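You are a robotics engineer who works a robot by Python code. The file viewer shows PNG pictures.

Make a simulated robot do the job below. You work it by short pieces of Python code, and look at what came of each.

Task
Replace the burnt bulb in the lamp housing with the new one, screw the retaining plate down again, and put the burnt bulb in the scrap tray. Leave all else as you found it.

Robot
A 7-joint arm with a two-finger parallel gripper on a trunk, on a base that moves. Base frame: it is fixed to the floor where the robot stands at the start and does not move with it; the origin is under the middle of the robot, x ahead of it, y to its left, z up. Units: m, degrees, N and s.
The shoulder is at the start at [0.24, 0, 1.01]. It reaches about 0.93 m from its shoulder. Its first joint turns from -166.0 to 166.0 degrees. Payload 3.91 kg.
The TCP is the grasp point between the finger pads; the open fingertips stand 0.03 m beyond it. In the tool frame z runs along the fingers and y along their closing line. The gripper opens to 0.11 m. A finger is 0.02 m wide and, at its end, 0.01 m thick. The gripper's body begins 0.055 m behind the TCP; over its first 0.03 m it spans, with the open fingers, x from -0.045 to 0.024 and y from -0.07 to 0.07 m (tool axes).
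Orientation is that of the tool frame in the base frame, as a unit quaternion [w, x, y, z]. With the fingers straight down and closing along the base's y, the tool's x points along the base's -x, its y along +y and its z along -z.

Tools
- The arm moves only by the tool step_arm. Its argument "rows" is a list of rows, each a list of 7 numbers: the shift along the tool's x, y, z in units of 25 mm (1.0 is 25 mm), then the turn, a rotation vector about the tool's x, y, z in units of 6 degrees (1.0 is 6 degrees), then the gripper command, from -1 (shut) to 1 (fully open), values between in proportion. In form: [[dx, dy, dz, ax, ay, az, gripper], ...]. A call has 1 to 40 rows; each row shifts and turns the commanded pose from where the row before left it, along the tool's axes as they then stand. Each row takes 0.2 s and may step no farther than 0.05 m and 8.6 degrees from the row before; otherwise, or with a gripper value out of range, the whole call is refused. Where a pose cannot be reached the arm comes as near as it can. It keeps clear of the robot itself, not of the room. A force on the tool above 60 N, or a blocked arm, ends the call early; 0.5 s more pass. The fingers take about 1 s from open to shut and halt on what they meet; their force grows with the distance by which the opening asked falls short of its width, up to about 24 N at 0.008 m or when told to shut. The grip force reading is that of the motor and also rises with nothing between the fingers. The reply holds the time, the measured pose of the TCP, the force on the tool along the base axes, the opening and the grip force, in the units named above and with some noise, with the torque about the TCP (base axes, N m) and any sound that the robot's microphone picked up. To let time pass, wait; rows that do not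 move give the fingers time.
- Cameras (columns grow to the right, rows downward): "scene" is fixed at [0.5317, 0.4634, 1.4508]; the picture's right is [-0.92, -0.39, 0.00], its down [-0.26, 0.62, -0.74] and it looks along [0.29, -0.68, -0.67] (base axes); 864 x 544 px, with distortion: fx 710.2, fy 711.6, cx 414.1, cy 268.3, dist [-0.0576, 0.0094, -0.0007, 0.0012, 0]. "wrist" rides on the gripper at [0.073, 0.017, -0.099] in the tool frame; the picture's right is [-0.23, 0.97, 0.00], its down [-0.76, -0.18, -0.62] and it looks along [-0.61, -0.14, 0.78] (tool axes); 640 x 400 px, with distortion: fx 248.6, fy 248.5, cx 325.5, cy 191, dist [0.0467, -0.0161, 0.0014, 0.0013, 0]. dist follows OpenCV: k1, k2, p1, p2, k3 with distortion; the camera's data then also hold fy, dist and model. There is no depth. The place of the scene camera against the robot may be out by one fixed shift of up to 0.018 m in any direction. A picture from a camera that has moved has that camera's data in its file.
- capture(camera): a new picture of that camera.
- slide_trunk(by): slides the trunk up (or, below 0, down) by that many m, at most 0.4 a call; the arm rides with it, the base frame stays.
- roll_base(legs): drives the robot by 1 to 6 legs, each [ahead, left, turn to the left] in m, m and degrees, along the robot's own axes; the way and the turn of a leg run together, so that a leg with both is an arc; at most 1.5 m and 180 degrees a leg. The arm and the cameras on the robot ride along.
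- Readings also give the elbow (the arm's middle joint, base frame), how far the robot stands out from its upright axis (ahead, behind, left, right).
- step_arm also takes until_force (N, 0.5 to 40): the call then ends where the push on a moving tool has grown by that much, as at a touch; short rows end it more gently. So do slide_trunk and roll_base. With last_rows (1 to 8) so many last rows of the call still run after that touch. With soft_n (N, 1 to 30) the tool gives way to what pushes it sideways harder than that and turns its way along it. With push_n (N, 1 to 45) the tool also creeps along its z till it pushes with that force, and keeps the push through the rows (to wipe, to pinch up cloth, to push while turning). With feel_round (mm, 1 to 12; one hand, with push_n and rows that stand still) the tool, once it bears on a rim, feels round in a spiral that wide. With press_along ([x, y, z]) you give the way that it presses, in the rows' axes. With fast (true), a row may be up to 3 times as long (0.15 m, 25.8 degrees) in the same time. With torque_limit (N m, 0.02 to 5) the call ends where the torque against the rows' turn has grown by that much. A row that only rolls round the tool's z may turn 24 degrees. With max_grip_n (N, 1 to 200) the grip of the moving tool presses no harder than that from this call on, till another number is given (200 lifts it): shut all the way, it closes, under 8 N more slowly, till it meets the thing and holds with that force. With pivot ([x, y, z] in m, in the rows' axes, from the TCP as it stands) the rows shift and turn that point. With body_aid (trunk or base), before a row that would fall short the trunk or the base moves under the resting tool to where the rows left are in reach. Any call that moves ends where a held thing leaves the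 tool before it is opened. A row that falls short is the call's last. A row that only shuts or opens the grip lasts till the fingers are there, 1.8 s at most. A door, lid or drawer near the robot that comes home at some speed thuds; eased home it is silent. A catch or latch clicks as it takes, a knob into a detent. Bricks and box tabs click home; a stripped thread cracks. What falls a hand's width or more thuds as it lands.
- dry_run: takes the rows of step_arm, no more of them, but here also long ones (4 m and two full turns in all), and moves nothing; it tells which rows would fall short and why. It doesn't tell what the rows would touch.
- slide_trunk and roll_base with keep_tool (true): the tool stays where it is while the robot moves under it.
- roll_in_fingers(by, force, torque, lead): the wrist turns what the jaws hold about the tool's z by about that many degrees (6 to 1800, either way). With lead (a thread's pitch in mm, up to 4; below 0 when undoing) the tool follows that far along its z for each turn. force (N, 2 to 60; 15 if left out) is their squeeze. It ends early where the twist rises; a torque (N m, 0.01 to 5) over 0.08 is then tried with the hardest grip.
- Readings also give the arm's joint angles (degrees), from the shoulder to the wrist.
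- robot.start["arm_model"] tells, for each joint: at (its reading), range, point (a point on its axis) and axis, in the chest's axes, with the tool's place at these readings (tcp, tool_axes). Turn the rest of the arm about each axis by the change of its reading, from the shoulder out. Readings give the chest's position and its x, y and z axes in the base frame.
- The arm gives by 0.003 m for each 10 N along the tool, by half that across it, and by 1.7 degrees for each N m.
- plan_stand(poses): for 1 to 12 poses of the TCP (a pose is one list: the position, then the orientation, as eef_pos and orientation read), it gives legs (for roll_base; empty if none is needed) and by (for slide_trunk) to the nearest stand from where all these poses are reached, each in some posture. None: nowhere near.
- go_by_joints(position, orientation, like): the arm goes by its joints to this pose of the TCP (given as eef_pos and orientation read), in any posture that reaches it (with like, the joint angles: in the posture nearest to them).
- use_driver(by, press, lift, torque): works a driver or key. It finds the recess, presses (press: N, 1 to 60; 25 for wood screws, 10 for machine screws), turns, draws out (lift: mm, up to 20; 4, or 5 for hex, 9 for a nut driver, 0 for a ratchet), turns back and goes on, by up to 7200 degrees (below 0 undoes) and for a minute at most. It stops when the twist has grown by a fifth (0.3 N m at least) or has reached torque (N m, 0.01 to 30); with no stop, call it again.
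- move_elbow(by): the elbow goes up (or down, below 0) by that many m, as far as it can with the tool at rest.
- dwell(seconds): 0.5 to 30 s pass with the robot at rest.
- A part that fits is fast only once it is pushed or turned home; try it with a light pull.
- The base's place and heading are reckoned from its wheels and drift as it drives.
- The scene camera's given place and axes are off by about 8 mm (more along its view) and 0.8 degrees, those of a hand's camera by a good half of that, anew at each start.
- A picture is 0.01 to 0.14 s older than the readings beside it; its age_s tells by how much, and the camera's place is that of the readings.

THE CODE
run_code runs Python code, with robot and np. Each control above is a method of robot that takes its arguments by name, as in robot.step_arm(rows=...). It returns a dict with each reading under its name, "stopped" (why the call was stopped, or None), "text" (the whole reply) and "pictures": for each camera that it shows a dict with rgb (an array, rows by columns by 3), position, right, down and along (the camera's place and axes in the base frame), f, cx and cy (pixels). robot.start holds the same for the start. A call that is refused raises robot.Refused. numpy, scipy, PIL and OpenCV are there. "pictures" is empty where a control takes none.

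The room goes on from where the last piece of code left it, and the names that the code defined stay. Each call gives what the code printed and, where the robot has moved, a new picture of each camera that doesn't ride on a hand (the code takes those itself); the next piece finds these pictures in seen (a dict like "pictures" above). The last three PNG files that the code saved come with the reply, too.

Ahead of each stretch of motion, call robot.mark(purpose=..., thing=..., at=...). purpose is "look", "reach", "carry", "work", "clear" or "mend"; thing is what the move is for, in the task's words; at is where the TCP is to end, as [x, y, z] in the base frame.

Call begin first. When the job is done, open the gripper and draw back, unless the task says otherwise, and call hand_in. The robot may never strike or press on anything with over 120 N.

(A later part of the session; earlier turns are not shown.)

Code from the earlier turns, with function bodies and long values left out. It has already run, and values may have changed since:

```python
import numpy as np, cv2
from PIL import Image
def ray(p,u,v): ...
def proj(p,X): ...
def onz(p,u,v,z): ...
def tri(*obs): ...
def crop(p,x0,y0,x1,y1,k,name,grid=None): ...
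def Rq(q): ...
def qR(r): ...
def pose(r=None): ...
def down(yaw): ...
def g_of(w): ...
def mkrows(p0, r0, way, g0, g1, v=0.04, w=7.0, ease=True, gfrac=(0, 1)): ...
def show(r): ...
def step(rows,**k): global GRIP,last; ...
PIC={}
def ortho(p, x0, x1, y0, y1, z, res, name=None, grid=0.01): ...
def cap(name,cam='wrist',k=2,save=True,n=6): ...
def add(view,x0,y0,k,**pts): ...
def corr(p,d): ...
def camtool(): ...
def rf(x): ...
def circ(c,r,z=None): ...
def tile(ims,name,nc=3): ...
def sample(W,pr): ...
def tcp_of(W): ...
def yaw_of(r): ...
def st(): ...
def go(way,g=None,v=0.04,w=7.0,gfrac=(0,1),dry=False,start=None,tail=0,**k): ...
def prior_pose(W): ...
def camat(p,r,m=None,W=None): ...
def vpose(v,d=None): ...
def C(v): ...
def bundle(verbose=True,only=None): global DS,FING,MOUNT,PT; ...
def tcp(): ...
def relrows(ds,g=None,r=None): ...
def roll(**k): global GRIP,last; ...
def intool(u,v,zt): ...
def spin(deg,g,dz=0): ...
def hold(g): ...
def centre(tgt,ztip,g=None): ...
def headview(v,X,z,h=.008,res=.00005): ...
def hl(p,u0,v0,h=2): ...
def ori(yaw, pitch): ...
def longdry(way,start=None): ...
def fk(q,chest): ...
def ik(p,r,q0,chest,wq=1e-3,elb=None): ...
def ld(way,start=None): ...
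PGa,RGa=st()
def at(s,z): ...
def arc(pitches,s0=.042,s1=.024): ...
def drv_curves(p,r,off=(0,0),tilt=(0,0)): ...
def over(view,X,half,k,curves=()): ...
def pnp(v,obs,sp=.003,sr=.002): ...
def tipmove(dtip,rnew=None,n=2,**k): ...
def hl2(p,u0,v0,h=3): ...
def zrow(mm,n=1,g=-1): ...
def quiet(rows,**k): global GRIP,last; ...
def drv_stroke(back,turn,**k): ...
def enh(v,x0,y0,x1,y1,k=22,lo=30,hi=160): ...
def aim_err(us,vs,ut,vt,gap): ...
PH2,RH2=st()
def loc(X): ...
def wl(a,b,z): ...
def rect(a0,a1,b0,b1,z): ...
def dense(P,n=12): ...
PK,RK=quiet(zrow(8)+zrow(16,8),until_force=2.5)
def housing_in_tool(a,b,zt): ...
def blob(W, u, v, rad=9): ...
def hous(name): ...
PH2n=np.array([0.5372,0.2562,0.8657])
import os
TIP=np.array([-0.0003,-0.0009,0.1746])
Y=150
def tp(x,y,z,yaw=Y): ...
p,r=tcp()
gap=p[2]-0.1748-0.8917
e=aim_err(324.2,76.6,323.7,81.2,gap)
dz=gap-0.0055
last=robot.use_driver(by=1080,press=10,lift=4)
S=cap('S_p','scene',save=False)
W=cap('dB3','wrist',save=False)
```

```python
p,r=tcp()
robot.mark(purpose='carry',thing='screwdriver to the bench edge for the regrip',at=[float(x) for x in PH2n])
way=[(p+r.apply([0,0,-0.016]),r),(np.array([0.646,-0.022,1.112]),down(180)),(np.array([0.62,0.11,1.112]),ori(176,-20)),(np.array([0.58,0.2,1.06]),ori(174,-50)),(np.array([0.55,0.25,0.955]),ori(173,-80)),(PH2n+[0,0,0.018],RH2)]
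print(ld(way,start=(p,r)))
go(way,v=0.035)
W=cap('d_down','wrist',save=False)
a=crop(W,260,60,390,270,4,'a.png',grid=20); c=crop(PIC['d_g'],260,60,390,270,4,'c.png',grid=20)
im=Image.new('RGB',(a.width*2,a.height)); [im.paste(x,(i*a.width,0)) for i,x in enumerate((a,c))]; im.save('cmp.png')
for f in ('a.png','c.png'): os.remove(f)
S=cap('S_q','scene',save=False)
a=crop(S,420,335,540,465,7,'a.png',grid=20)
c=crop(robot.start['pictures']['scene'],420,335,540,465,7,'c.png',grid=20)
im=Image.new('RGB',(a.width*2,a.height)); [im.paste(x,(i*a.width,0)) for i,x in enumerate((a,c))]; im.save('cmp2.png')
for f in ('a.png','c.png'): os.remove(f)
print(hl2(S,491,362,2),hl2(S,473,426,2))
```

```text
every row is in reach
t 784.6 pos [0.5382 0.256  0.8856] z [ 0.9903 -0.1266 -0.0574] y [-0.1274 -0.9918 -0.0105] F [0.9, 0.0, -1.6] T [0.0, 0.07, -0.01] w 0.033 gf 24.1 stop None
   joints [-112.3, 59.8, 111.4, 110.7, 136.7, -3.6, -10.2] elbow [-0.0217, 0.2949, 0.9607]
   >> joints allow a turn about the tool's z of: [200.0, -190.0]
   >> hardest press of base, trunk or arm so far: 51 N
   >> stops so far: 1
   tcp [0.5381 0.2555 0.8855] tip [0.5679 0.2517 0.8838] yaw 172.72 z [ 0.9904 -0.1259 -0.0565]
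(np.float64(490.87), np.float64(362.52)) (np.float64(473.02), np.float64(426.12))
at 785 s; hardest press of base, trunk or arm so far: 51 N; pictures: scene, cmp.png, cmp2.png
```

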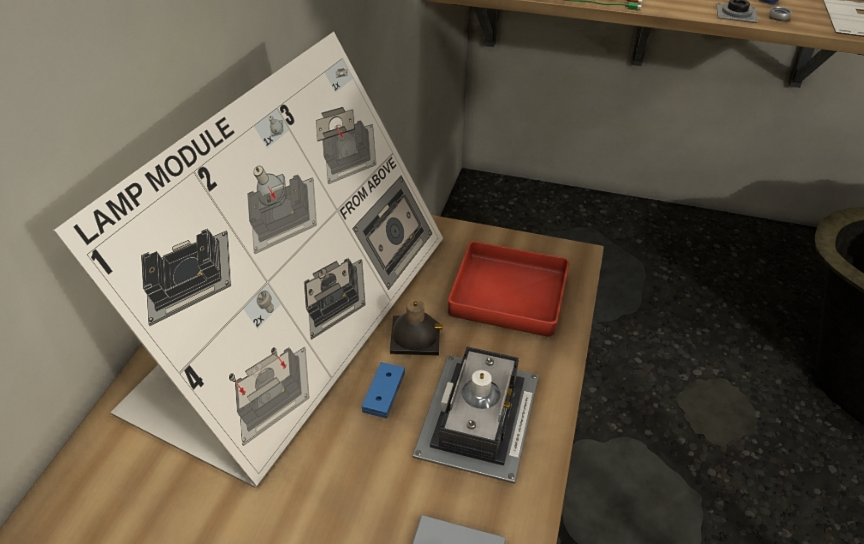

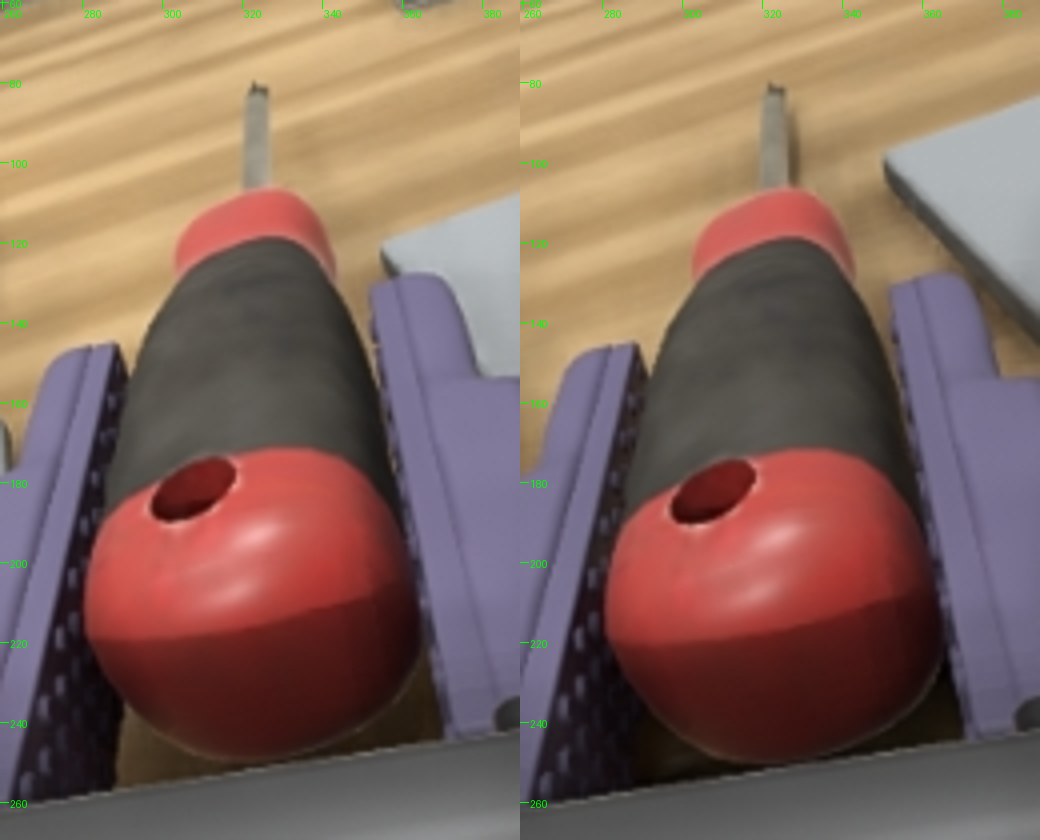

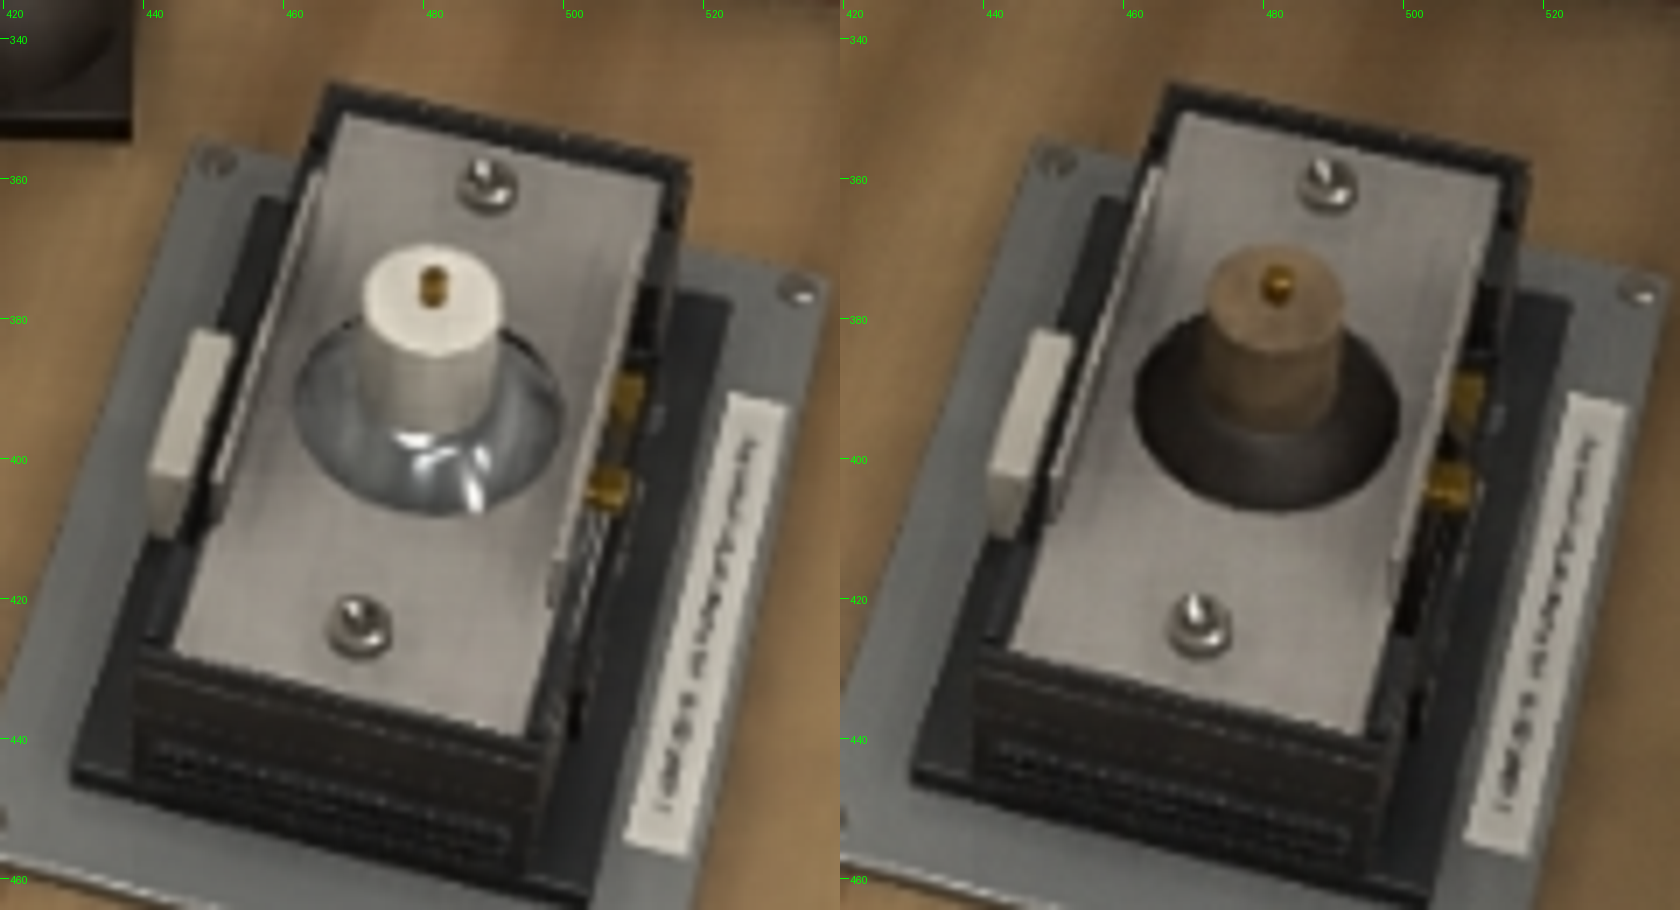

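```python
go([(PH2n+[0,0,0.004],RH2),(PH2n+[0,0,-0.001],RH2)],v=0.005,until_force=2.5)
p,r=tcp()
print(PIC['w22']['tcp'][0],(ori(173,20).inv()*PIC['w22']['tcp'][1]).as_rotvec(degrees=True))
PT_=np.array([0.556,0.2546,0.886])
wayU=arc([-80,-70,-60,-50,-40,-30,-20,-10,0,10])+[(PT_+[0,0,0.0005],ori(173,20))]
for q,s in wayU: print(q)
print(ld(wayU,start=(p,r)))
```

```text
t 786.5 pos [0.5378 0.255  0.8654] z [ 0.9915 -0.1255 -0.0356] y [-0.1257 -0.9921 -0.002 ] F [-0.4, 0.1, 0.8] T [0.04, 0.01, 0.0] w 0.033 gf 23.9 stop stopped in row 6: the force on the tool changed by as much as was asked; the commanded pose now lies on the row's line, as far along as the tool got
   joints [-111.9, 58.8, 113.6, 107.8, 136.9, -7.8, -9.2] elbow [-0.0176, 0.2892, 0.9528]
   >> joints allow a turn about the tool's z of: [200.0, -190.0]
   >> hardest press of base, trunk or arm so far: 51 N
   >> stops so far: 1
   >> stopped in row 6: the force on the tool changed by as much as was asked; the commanded pose now lies on the row's line, as far along as the tool got
   tcp [0.5382 0.2558 0.8653] tip [0.5679 0.2521 0.8643] yaw 172.78 z [ 0.9915 -0.1256 -0.0346]
[0.5559 0.2545 0.887 ] [ 0.277   0.1331 -0.0631]
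[0.5392 0.2567 0.8706]
[0.5409 0.2565 0.8752]
[0.5426 0.2563 0.8792]
[0.5443 0.2561 0.8824]
[0.5459 0.2559 0.8849]
[0.5476 0.2557 0.8865]
[0.5493 0.2555 0.8871]
[0.5509 0.2553 0.8868]
[0.5526 0.2551 0.8855]
[0.5543 0.2549 0.8868]
[0.556  0.2546 0.8865]
every row is in reach
at 787 s; hardest press of base, trunk or arm so far: 51 N; pictures: scene
```

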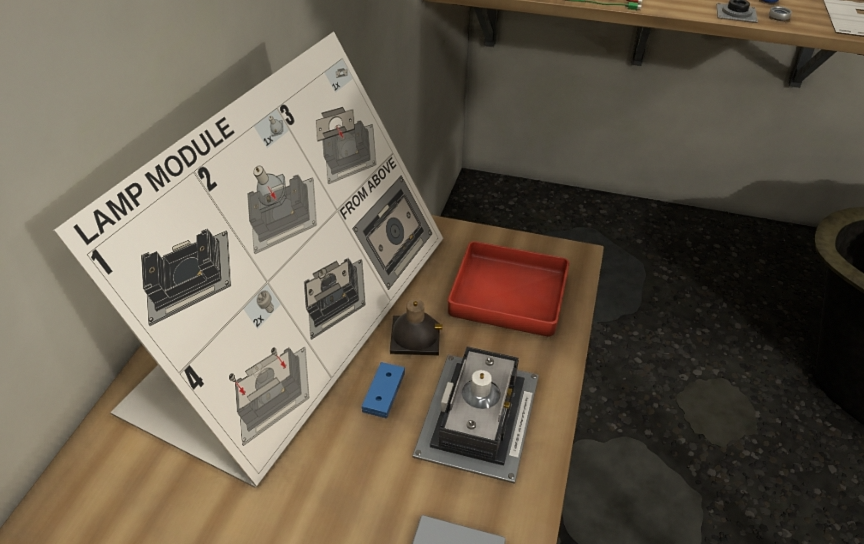

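```python
robot.mark(purpose='reach',thing='screwdriver, from above',at=[float(x) for x in PT_])
step(hold(g_of(0.049)))
cap('d_rel','wrist',save=False)
way=[(q+[0,0,0.003],s) for q,s in wayU[:-1]]+[(PT_+[0,0,0.0005],ori(173,20))]
go(way,v=0.02,w=6.0,until_force=10)
W=cap('d_top','wrist',save=False)
a=crop(W,200,0,460,300,3,'a.png',grid=20); c=crop(PIC['w22'],200,0,460,300,3,'c.png',grid=20)
im=Image.new('RGB',(a.width*2,a.height)); [im.paste(x,(i*a.width,0)) for i,x in enumerate((a,c))]; im.save('cmp.png')
for f in ('a.png','c.png'): os.remove(f)
```

```text
t 787.4 pos [0.5376 0.2559 0.8641] z [ 0.9915 -0.1255 -0.0356] y [-0.1257 -0.9921 -0.002 ] F [0.4, -0.3, 0.3] T [-0.03, 0.03, 0.0] w 0.0489 gf 0.0 stop None
   joints [-111.9, 59.0, 113.6, 107.7, 136.8, -7.9, -9.3] elbow [-0.0168, 0.289, 0.9542]
   >> mean force: [0.13, 0.22, -0.25]
   >> joints allow a turn about the tool's z of: [200.0, -190.0]
   >> hardest press of base, trunk or arm so far: 51 N
   >> stops so far: 1
t 791.8 pos [0.5541 0.2548 0.8871] z [-0.3487  0.0374 -0.9365] y [-0.1227 -0.9924  0.006 ] F [0.0, -0.9, -0.8] T [-0.02, 0.0, -0.01] w 0.0489 gf 0.1 stop None
   joints [-58.4, 95.8, 110.0, 73.3, 76.1, 93.1, -4.8] elbow [0.2799, 0.2847, 1.1778]
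   >> joints allow a turn about the tool's z of: [170.0, -180.0]
   >> hardest press of base, trunk or arm so far: 51 N
   >> stops so far: 1
   tcp [0.5543 0.2553 0.8863] tip [0.5438 0.2564 0.8582] yaw 172.92 z [-0.3482  0.0376 -0.9367]
at 792 s; hardest press of base, trunk or arm so far: 51 N; pictures: scene, cmp.png
```

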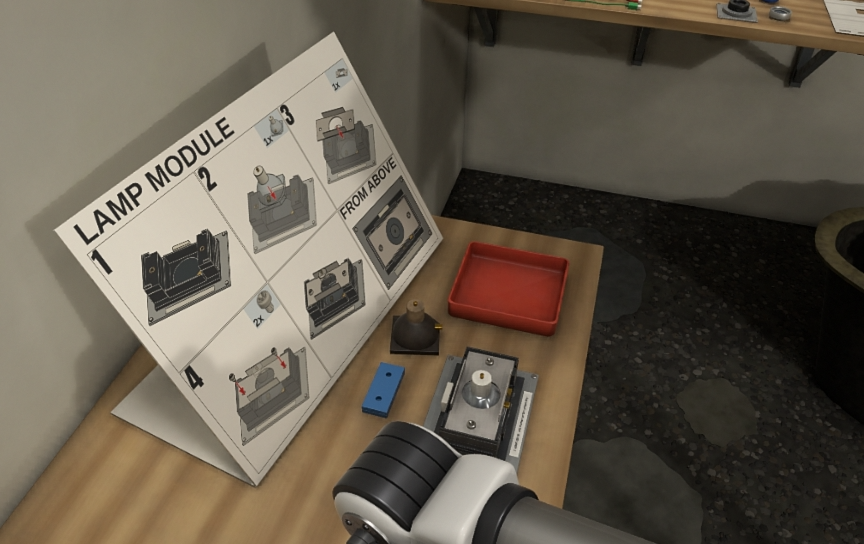

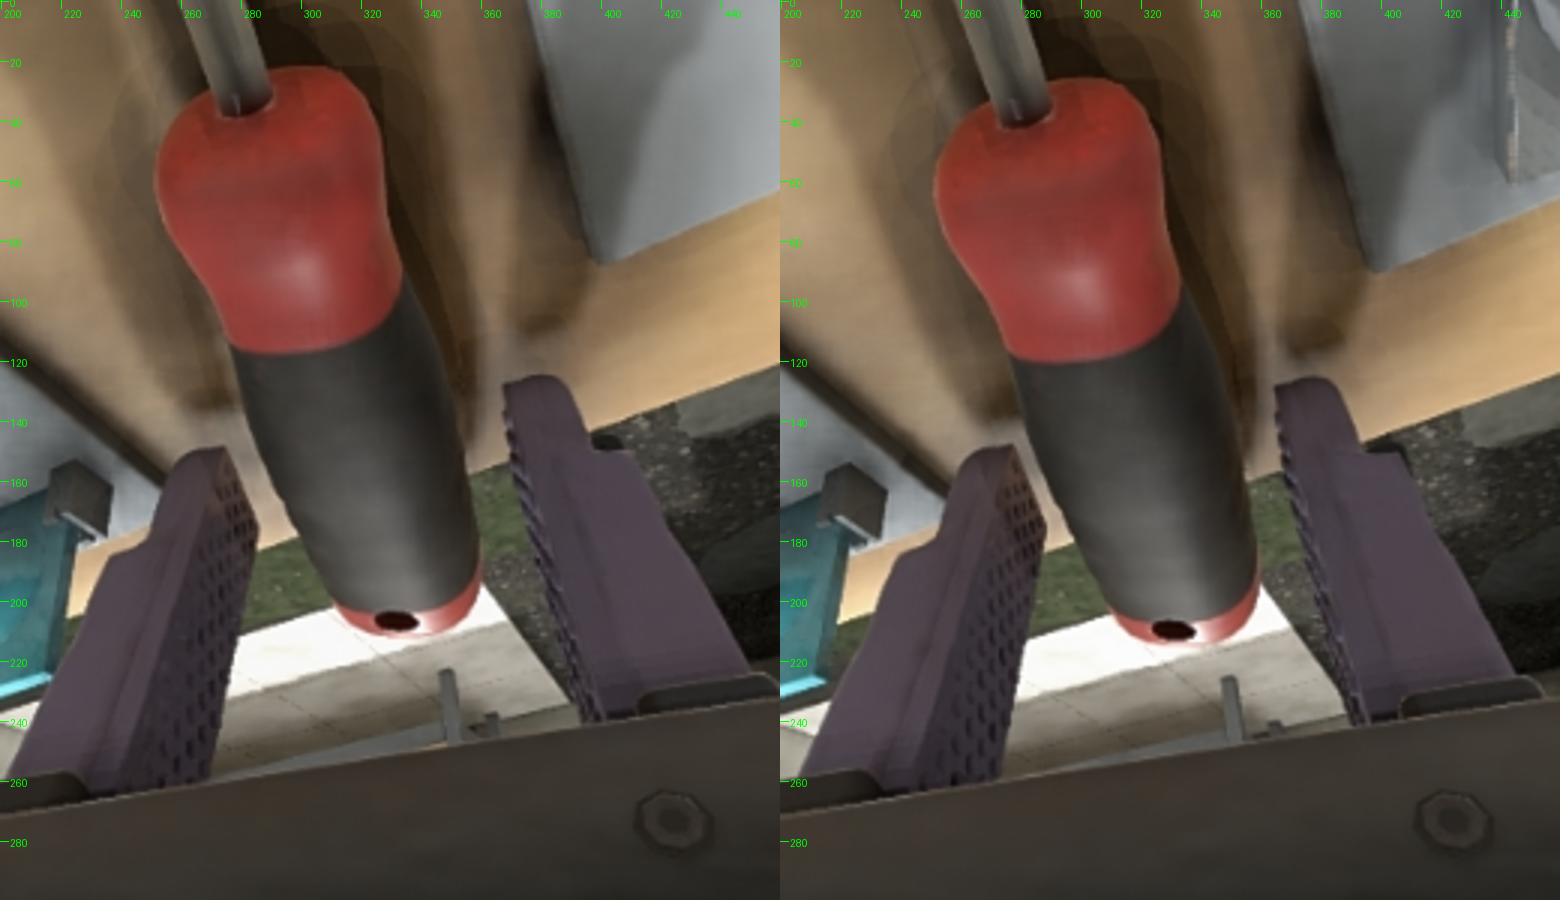

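```python
quiet(hold(-1)+hold(-1))
print(PGa,(ori(6,20).inv()*RGa).as_rotvec(degrees=True))
p,r=tcp()
robot.mark(purpose='carry',thing='screwdriver back to its place',at=[float(x) for x in PGa])
way=[(p+[0,0,0.03],r),(np.array([0.565,0.256,0.96]),ori(160,20)),(np.array([0.63,0.265,0.995]),ori(95,20)),(np.array([0.684,0.274,1.0]),ori(14,20))]
print(ld(way,start=(p,r)))
if 0.030<last['width']<0.036:
    go(way,v=0.035,w=8.0)
    W=cap('d_c1','wrist',save=True)
```

```text
t 792.7 tcp [0.5541 0.2554 0.8861] yaw 173 F [0.5, 1.3, 1.0] Tz 0.02 w 0.0325 24.0 j2 95.8  []
[0.9332 0.283  0.8853] [ 0.048   0.3034 -0.291 ]
every row is in reach
t 797.6 pos [0.6852 0.2741 1.0022] z [ 0.3351  0.0841 -0.9384] y [-0.2384  0.9712  0.0019] F [0.2, 0.1, -1.7] T [0.03, -0.03, -0.01] w 0.0325 gf 24.1 stop None
   joints [-62.8, 99.8, 96.6, 75.8, 88.4, 68.0, 151.8] elbow [0.2566, 0.2995, 1.2116]
   >> joints allow a turn about the tool's z of: [20.0, -320.0]
   >> hardest press of base, trunk or arm so far: 51 N
   >> stops so far: 1
   tcp [0.6857 0.2737 1.0016] tip [0.6957 0.2763 0.9734] yaw 13.78 z [ 0.3348  0.0842 -0.9385]
at 798 s; hardest press of base, trunk or arm so far: 51 N; pictures: scene, d_c1.png
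```

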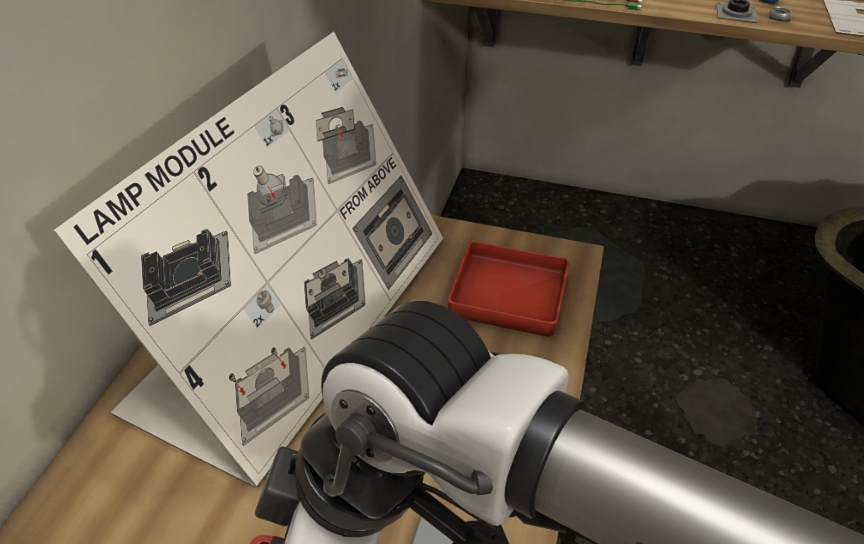

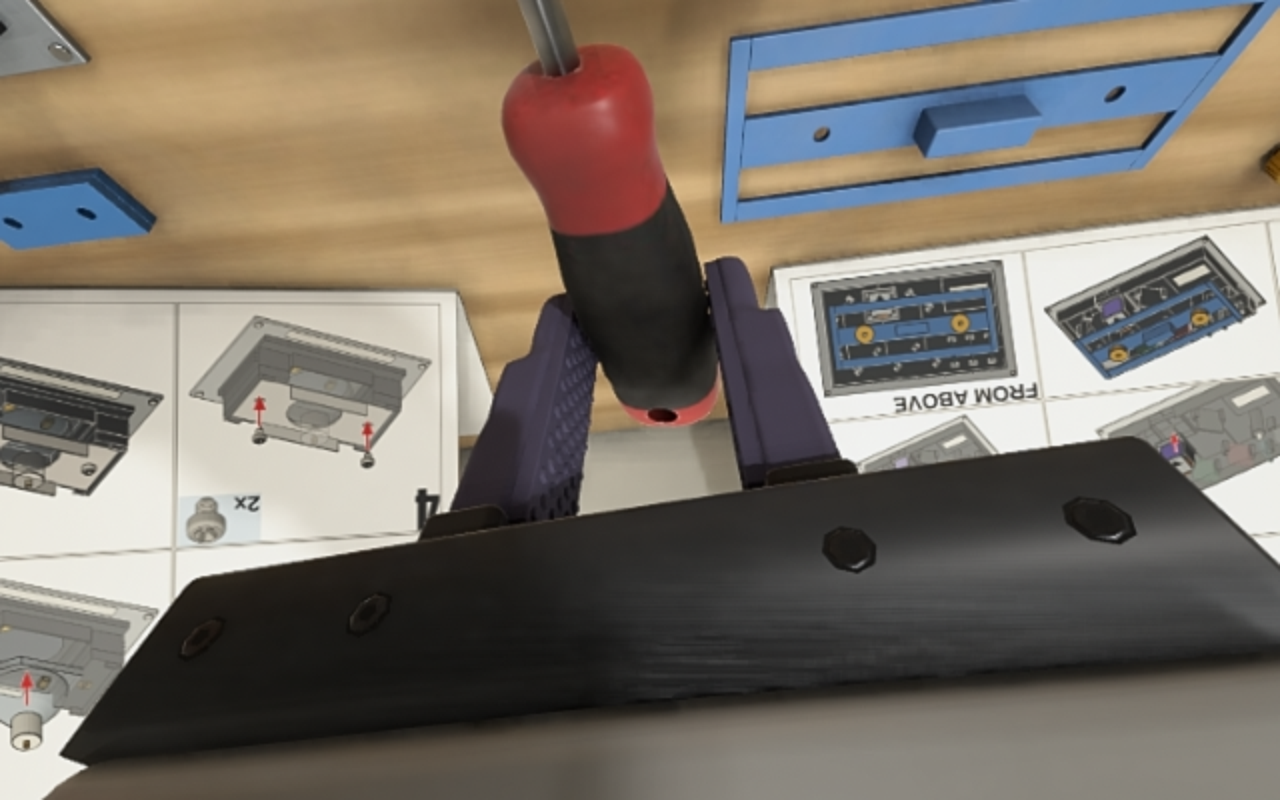

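```python
last=robot.roll_base(legs=[[0.18,0,0]]); print(last['text']); p,r=st()
W=cap('d_c2','wrist',save=True)
way=[(np.array([0.905,0.28,0.96]),RGa),(np.array([0.926,0.2826,0.91]),RGa),(PGa,RGa)]
print(ld(way,start=(p,r)))
```

```text
time_s: 799.4
eef_pos: [0.8646, 0.2736, 1.0012]
orientation: [0.174, -0.119, 0.977, 0.022]
ft_force: [-0.3, 0.2, -0.8]
wrist_torque: [0.02, -0.05, 0.02]
width: 0.0325
gripper_force: 24.4
joint angles: [-62.8, 99.8, 96.7, 75.8, 88.4, 68.1, 151.7]
elbow: [0.4363, 0.2982, 1.2127]
trunk travel left (down, up): [-0.67, 0.013]
robot x, y, heading: [0.0041, -0.0061, 0.0]
stands out: [0.887, 0.34, 0.369, 0.34]
chest position: [0.1431, -0.0026, 1.1555]
chest axes: [[1.0, -0.0006, -0.0005], [0.0006, 1.0, -0.0001], [0.0005, 0.0001, 1.0]]
hardest press of base, trunk or arm so far: 51 N
stops so far: 1
   tcp [0.8646 0.2732 1.0011] tip [0.8746 0.2757 0.973 ] yaw 13.94 z [ 0.3346  0.0853 -0.9385]
every row is in reach
at 799 s; hardest press of base, trunk or arm so far: 51 N; pictures: scene, d_c2.png
```

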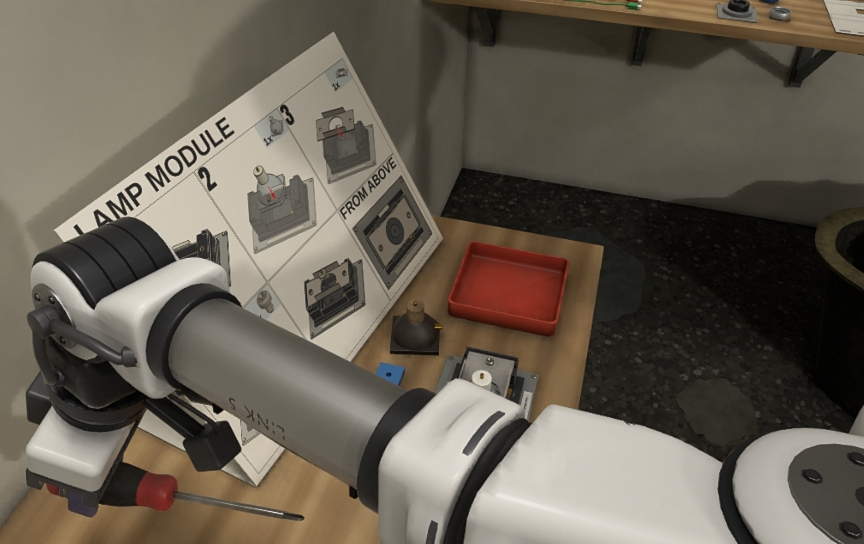

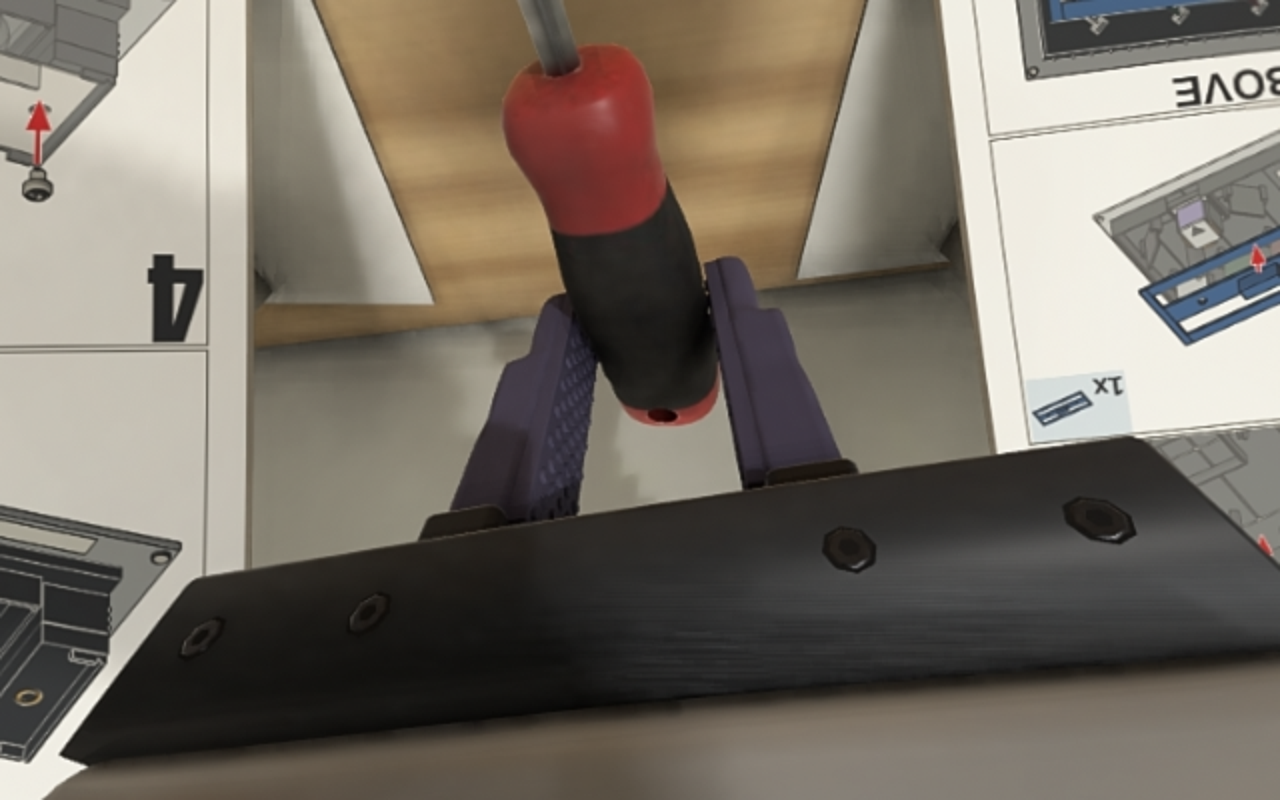

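```python
off=np.array([-0.002,-0.004,0])
go([(np.array([0.905,0.28,0.96])+off,ori(7,20)),(np.array([0.926,0.2826,0.91])+off,RGa),(PGa+off+[0,0,0.008],RGa)],v=0.02)
go([(PGa+off+[0,0,-0.002],RGa)],v=0.004,until_force=2.5)
W=cap('d_home','wrist',save=False)
a=crop(W,0,0,640,400,1,'a.png'); c=crop(PIC['w18'],0,0,640,400,1,'c.png')
im=Image.new('RGB',(a.width*2,a.height)); [im.paste(x,(i*a.width,0)) for i,x in enumerate((a,c))]; im.save('cmp.png')
for f in ('a.png','c.png'): os.remove(f)
```

```text
t 801.3 pos [0.9306 0.2818 0.8926] z [ 0.3373  0.0359 -0.9407] y [-0.1073  0.9942 -0.0005] F [1.1, -0.3, -1.9] T [-0.02, -0.06, 0.01] w 0.0325 gf 24.1 stop None
   joints [-49.4, 87.9, 99.1, 50.9, 88.7, 61.9, 171.5] elbow [0.5004, 0.2486, 1.1365]
   >> joints allow a turn about the tool's z of: [0.0, -340.0]
   >> hardest press of base, trunk or arm so far: 51 N
   >> stops so far: 1
   tcp [0.931  0.2817 0.8926] tip [0.9412 0.2827 0.8644] yaw 6.14 z [ 0.3376  0.0351 -0.9406]
t 802.8 pos [0.9303 0.2784 0.8853] z [ 0.3297  0.0352 -0.9434] y [-0.1168  0.9931 -0.0037] F [0.0, -0.5, -0.9] T [0.0, 0.01, -0.04] w 0.0325 gf 24.3 stop stopped in row 4: the force on the tool changed by as much as was asked; the commanded pose now lies on the row's line, as far along as the tool got
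   joints [-48.8, 87.4, 99.4, 50.4, 88.8, 61.9, 170.9] elbow [0.509, 0.2441, 1.1344]
   >> joints allow a turn about the tool's z of: [0.0, -340.0]
   >> hardest press of base, trunk or arm so far: 51 N
   >> stops so far: 1
   >> stopped in row 4: the force on the tool changed by as much as was asked; the commanded pose now lies on the row's line, as far along as the tool got
   tcp [0.9304 0.2783 0.8854] tip [0.9403 0.2794 0.8571] yaw 6.68 z [ 0.3304  0.0354 -0.9432]
at 803 s; hardest press of base, trunk or arm so far: 51 N; pictures: scene, cmp.png
```

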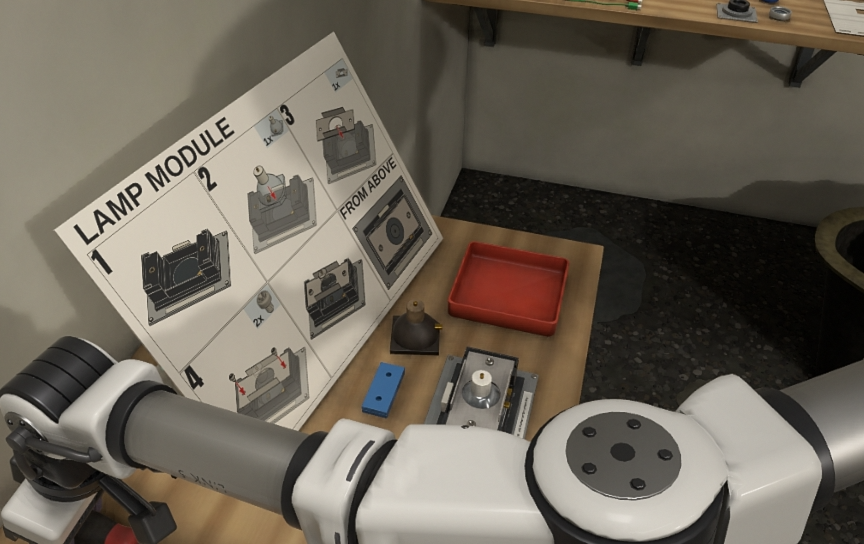

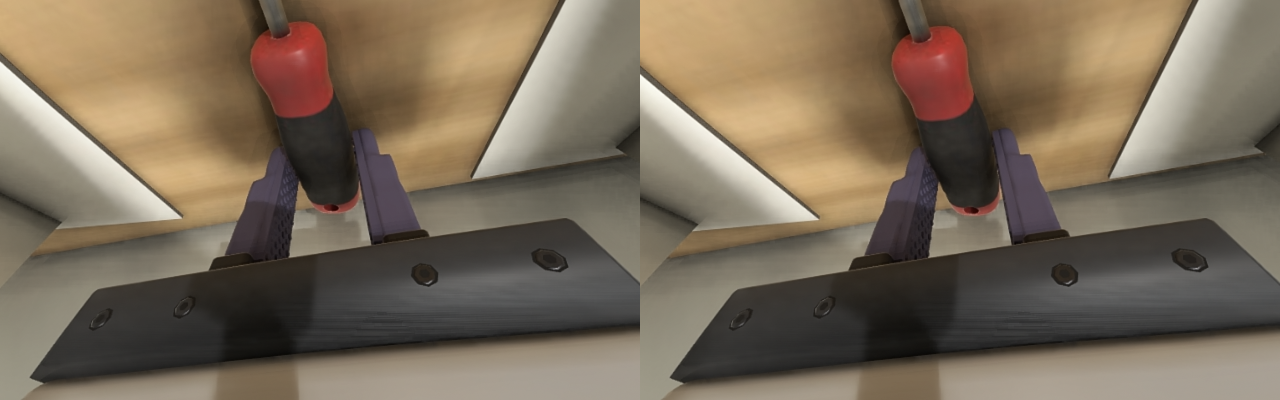

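```python
p,r=tcp()
print(PK)
wayK=[(p+[-0.006,0,0.03],r),(np.array([0.885,0.275,0.965]),ori(9,20)),(np.array([0.77,0.262,1.01]),ori(16,14)),(np.array([0.725,0.17,1.015]),ori(22,7)),(np.array([0.725,0.0,1.0]),down(26)),(PK+[-0.003,0.006,0.06],down(28)),(PK+[0,0,0.03],down(28))]
wayT=[(PK,down(28)),(PK+[0,0,0.05],down(28)),(np.array([0.668,-0.172,0.97]),down(15)),(np.array([0.668,-0.172,0.92]),down(15))]
print(ld(wayK+wayT,start=(p,r)))
S=cap('S_r','scene',save=False); crop(S,380,225,600,365,5,'S_r_c.png',grid=20)
```

```text
[ 0.7463 -0.0691  0.9181]
every row is in reach
at 803 s; hardest press of base, trunk or arm so far: 51 N; pictures: scene, S_r_c.png
```

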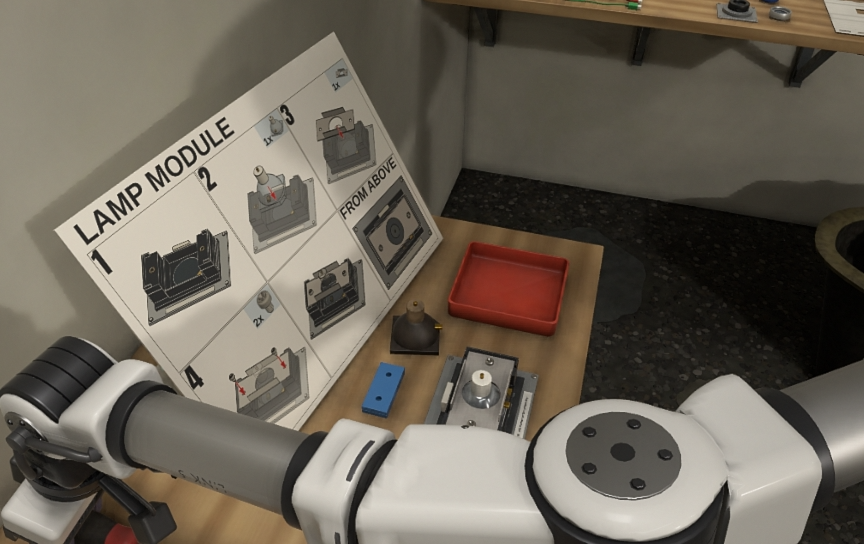

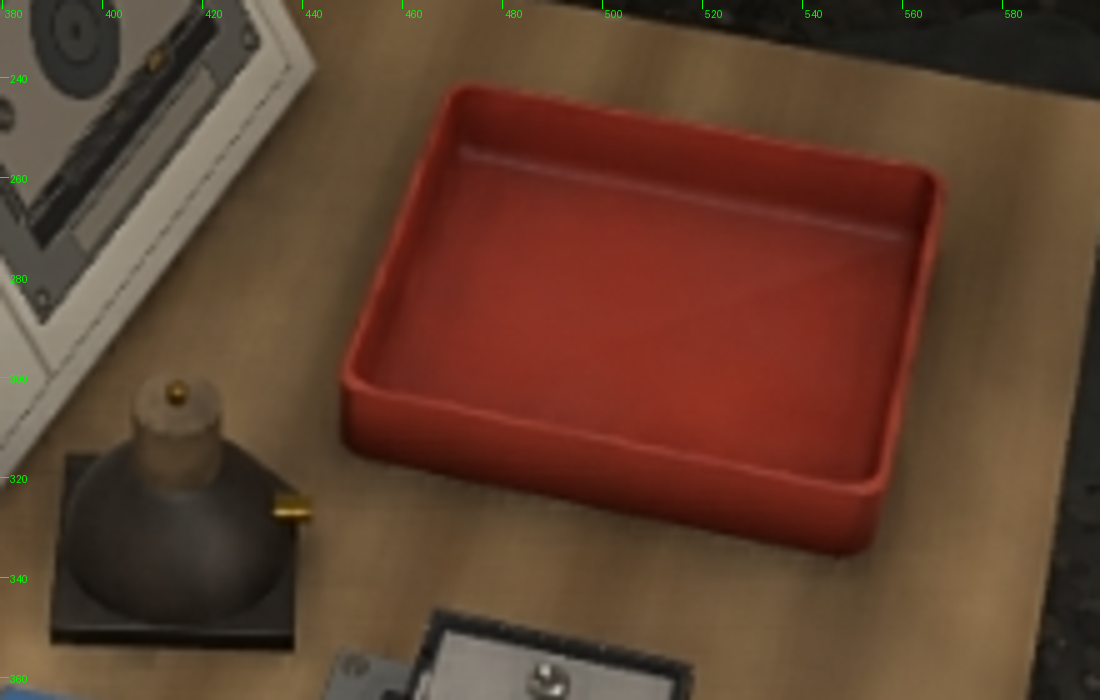

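```python
robot.mark(purpose='clear',thing='screwdriver',at=[0.77,0.262,1.01])
step(hold(g_of(0.052)))
p,r=tcp()
go([(p+[-0.006,0,0.03],r)]+wayK[1:3],v=0.035)
cap('d_left','wrist',save=True)
robot.mark(purpose='reach',thing='burnt bulb',at=[float(x) for x in PK])
go(wayK[3:],g=g_of(0.04),v=0.04,gfrac=(0.1,0.7))
W=cap('k_pre','wrist',save=False)
crop(W,250,60,400,210,6,'k_pre_c.png',grid=10)
```

```text
t 803.5 pos [0.9303 0.2783 0.8853] z [ 0.3297  0.0352 -0.9434] y [-0.1168  0.9931 -0.0037] F [0.0, -0.2, -0.1] T [0.0, 0.0, 0.0] w 0.0516 gf 0.0 stop None
   joints [-48.8, 87.4, 99.3, 50.4, 88.8, 61.9, 170.9] elbow [0.509, 0.2441, 1.1344]
   >> mean force: [-0.07, 0.1, 0.23]
   >> joints allow a turn about the tool's z of: [0.0, -340.0]
   >> hardest press of base, trunk or arm so far: 51 N
   >> stops so far: 1
t 805.6 pos [0.7696 0.2615 1.0093] z [ 0.2371  0.0669 -0.9692] y [-0.2715  0.9624 -0.    ] F [-0.1, -0.5, -0.3] T [-0.04, 0.01, -0.01] w 0.0516 gf 0.0 stop None
   joints [-74.9, 103.8, 95.1, 94.5, 84.9, 72.2, 144.2] elbow [0.3724, 0.3272, 1.2365]
   >> joints allow a turn about the tool's z of: [20.0, -320.0]
   >> hardest press of base, trunk or arm so far: 51 N
   >> stops so far: 1
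   tcp [0.7695 0.2607 1.0092] tip [0.7766 0.2627 0.9801] yaw 15.74 z [ 0.2372  0.0669 -0.9691]
t 808.4 pos [ 0.7469 -0.0666  0.9489] z [ 0.  0. -1.] y [-0.4714  0.8819  0.    ] F [-0.1, -0.1, 0.4] T [-0.02, -0.03, 0.0] w 0.0403 gf 0.1 stop None
   joints [-42.6, 103.2, 101.0, 102.3, 79.2, 76.6, 94.8] elbow [0.5255, 0.2092, 1.2269]
   >> joints allow a turn about the tool's z of: [70.0, -270.0]
   >> hardest press of base, trunk or arm so far: 51 N
   >> stops so far: 1
   tcp [ 0.7468 -0.0672  0.9493] tip [ 0.7468 -0.0673  0.9193] yaw 28.09 z [ 0.0003 -0.001  -1.    ]
at 808 s; hardest press of base, trunk or arm so far: 51 N; pictures: scene, d_left.png, k_pre_c.png
```

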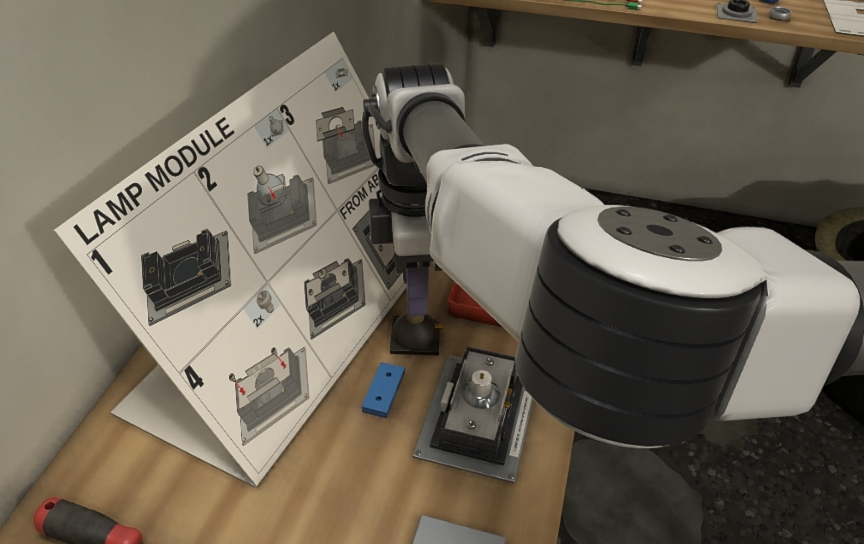

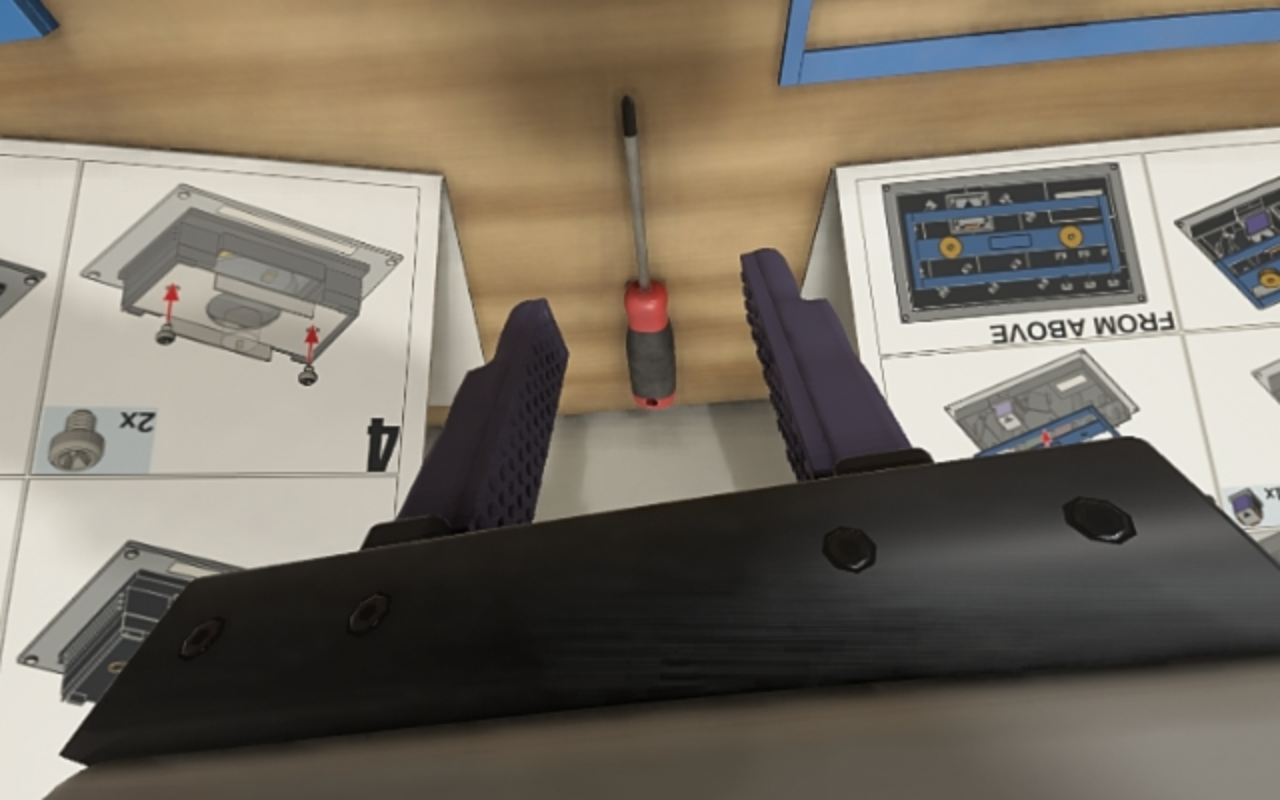

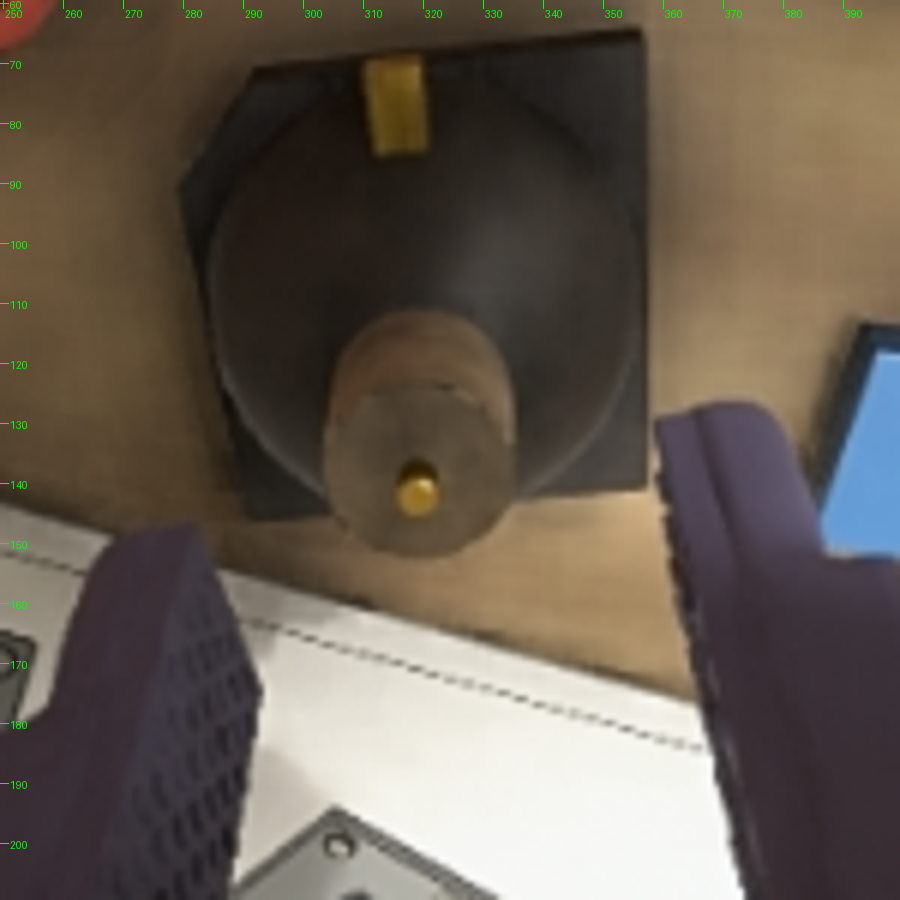

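```python
p,r=tcp()
q=intool(319.3,137.5,p[2]-0.9015); c=p+r.apply(q); print(q,c)
go([(np.array([c[0],c[1],0.934]),down(28)),(np.array([c[0],c[1],0.9187]),down(28))],v=0.01,until_force=5)
W=cap('k_at','wrist',save=False)
crop(W,250,80,400,230,6,'k_at_c.png',grid=10)
Sx=C('S_r')
cs=[onz(Sx,u,v,0.875) for u,v in ((448,302),(471,240),(569,259),(555,324))]; print(np.round(cs,4),np.mean(cs,0))
```

```text
[ 0.0013 -0.0026  0.0478] [ 0.7469 -0.0702  0.9015]
t 810.2 pos [ 0.7472 -0.0704  0.9186] z [ 0.0024 -0.0015 -1.    ] y [-0.468   0.8837 -0.0024] F [0.9, 0.6, -0.2] T [0.01, -0.02, -0.03] w 0.0403 gf 0.1 stop None
   joints [-41.4, 100.9, 103.7, 101.8, 81.9, 74.4, 93.9] elbow [0.5339, 0.209, 1.2132]
   >> joints allow a turn about the tool's z of: [70.0, -270.0]
   >> hardest press of base, trunk or arm so far: 51 N
   >> stops so far: 1
   tcp [ 0.7475 -0.0709  0.9178] tip [ 0.7476 -0.0709  0.8878] yaw 27.88 z [ 0.0023 -0.0009 -1.    ]
[[ 0.7242 -0.1117  0.875 ]
 [ 0.7371 -0.2303  0.875 ]
 [ 0.6106 -0.2414  0.875 ]
 [ 0.5987 -0.1243  0.875 ]] [ 0.6676 -0.1769  0.875 ]
at 810 s; hardest press of base, trunk or arm so far: 51 N; pictures: scene, k_at_c.png
```

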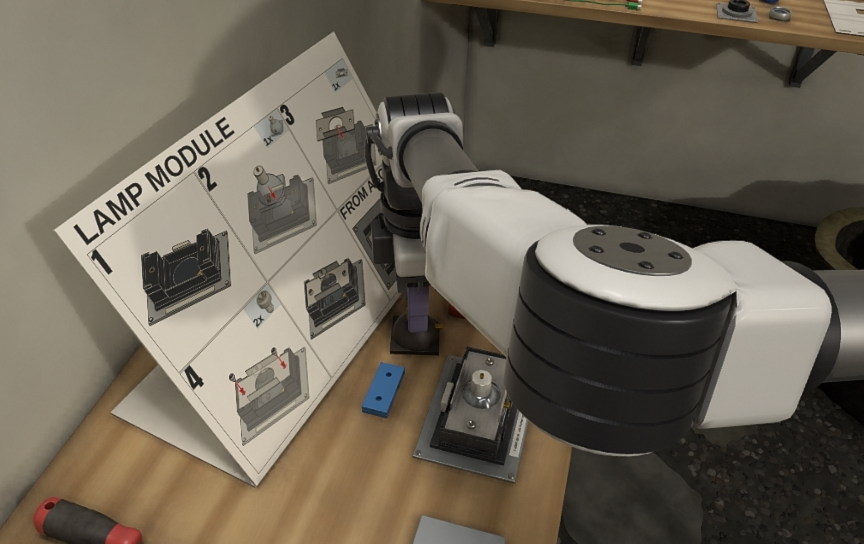

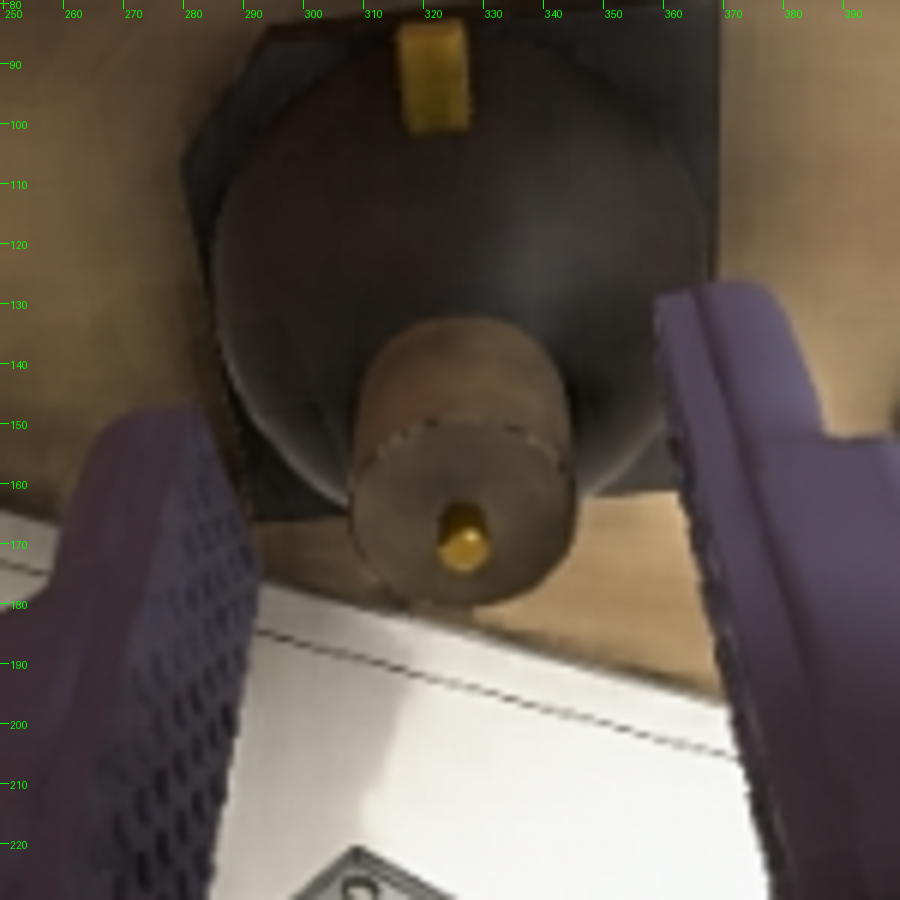

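```python
quiet(hold(-1)+hold(-1),max_grip_n=16)
p,r=tcp()
TR=np.array([0.668,-0.175,0.921])
robot.mark(purpose='carry',thing='burnt bulb to the scrap tray',at=[float(x) for x in TR])
if 0.016<last['width']<0.022:
    go([(p+[0,0,0.022],r),(p+[-0.012,-0.016,0.047],down(27)),(TR+[0.012,0.016,0.045],down(18)),(TR+[0,0,0.03],down(16)),(TR+[0,0,0.012],down(16))],v=0.025)
    W=cap('k_tray','wrist',save=True)
```

```text
t 811.8 tcp [ 0.7475 -0.0709  0.9182] yaw 28 F [0.8, -0.2, -0.2] Tz -0.01 w 0.0191 13.8 j2 100.9  []
t 814.1 pos [ 0.6689 -0.1757  0.9349] z [-0.0045  0.0034 -1.    ] y [-0.2792  0.9602  0.0045] F [0.2, 0.9, -1.6] T [0.02, 0.02, -0.02] w 0.0191 gf 13.9 stop None
   joints [-32.2, 103.5, 101.8, 112.1, 81.3, 74.4, 86.5] elbow [0.5586, 0.1585, 1.2322]
   >> joints allow a turn about the tool's z of: [80.0, -260.0]
   >> hardest press of base, trunk or arm so far: 51 N
   >> stops so far: 1
   tcp [ 0.6684 -0.1759  0.9344] tip [ 0.6683 -0.1759  0.9044] yaw 16.16 z [-0.0056  0.0021 -1.    ]
at 814 s; hardest press of base, trunk or arm so far: 51 N; pictures: scene, k_tray.png
```

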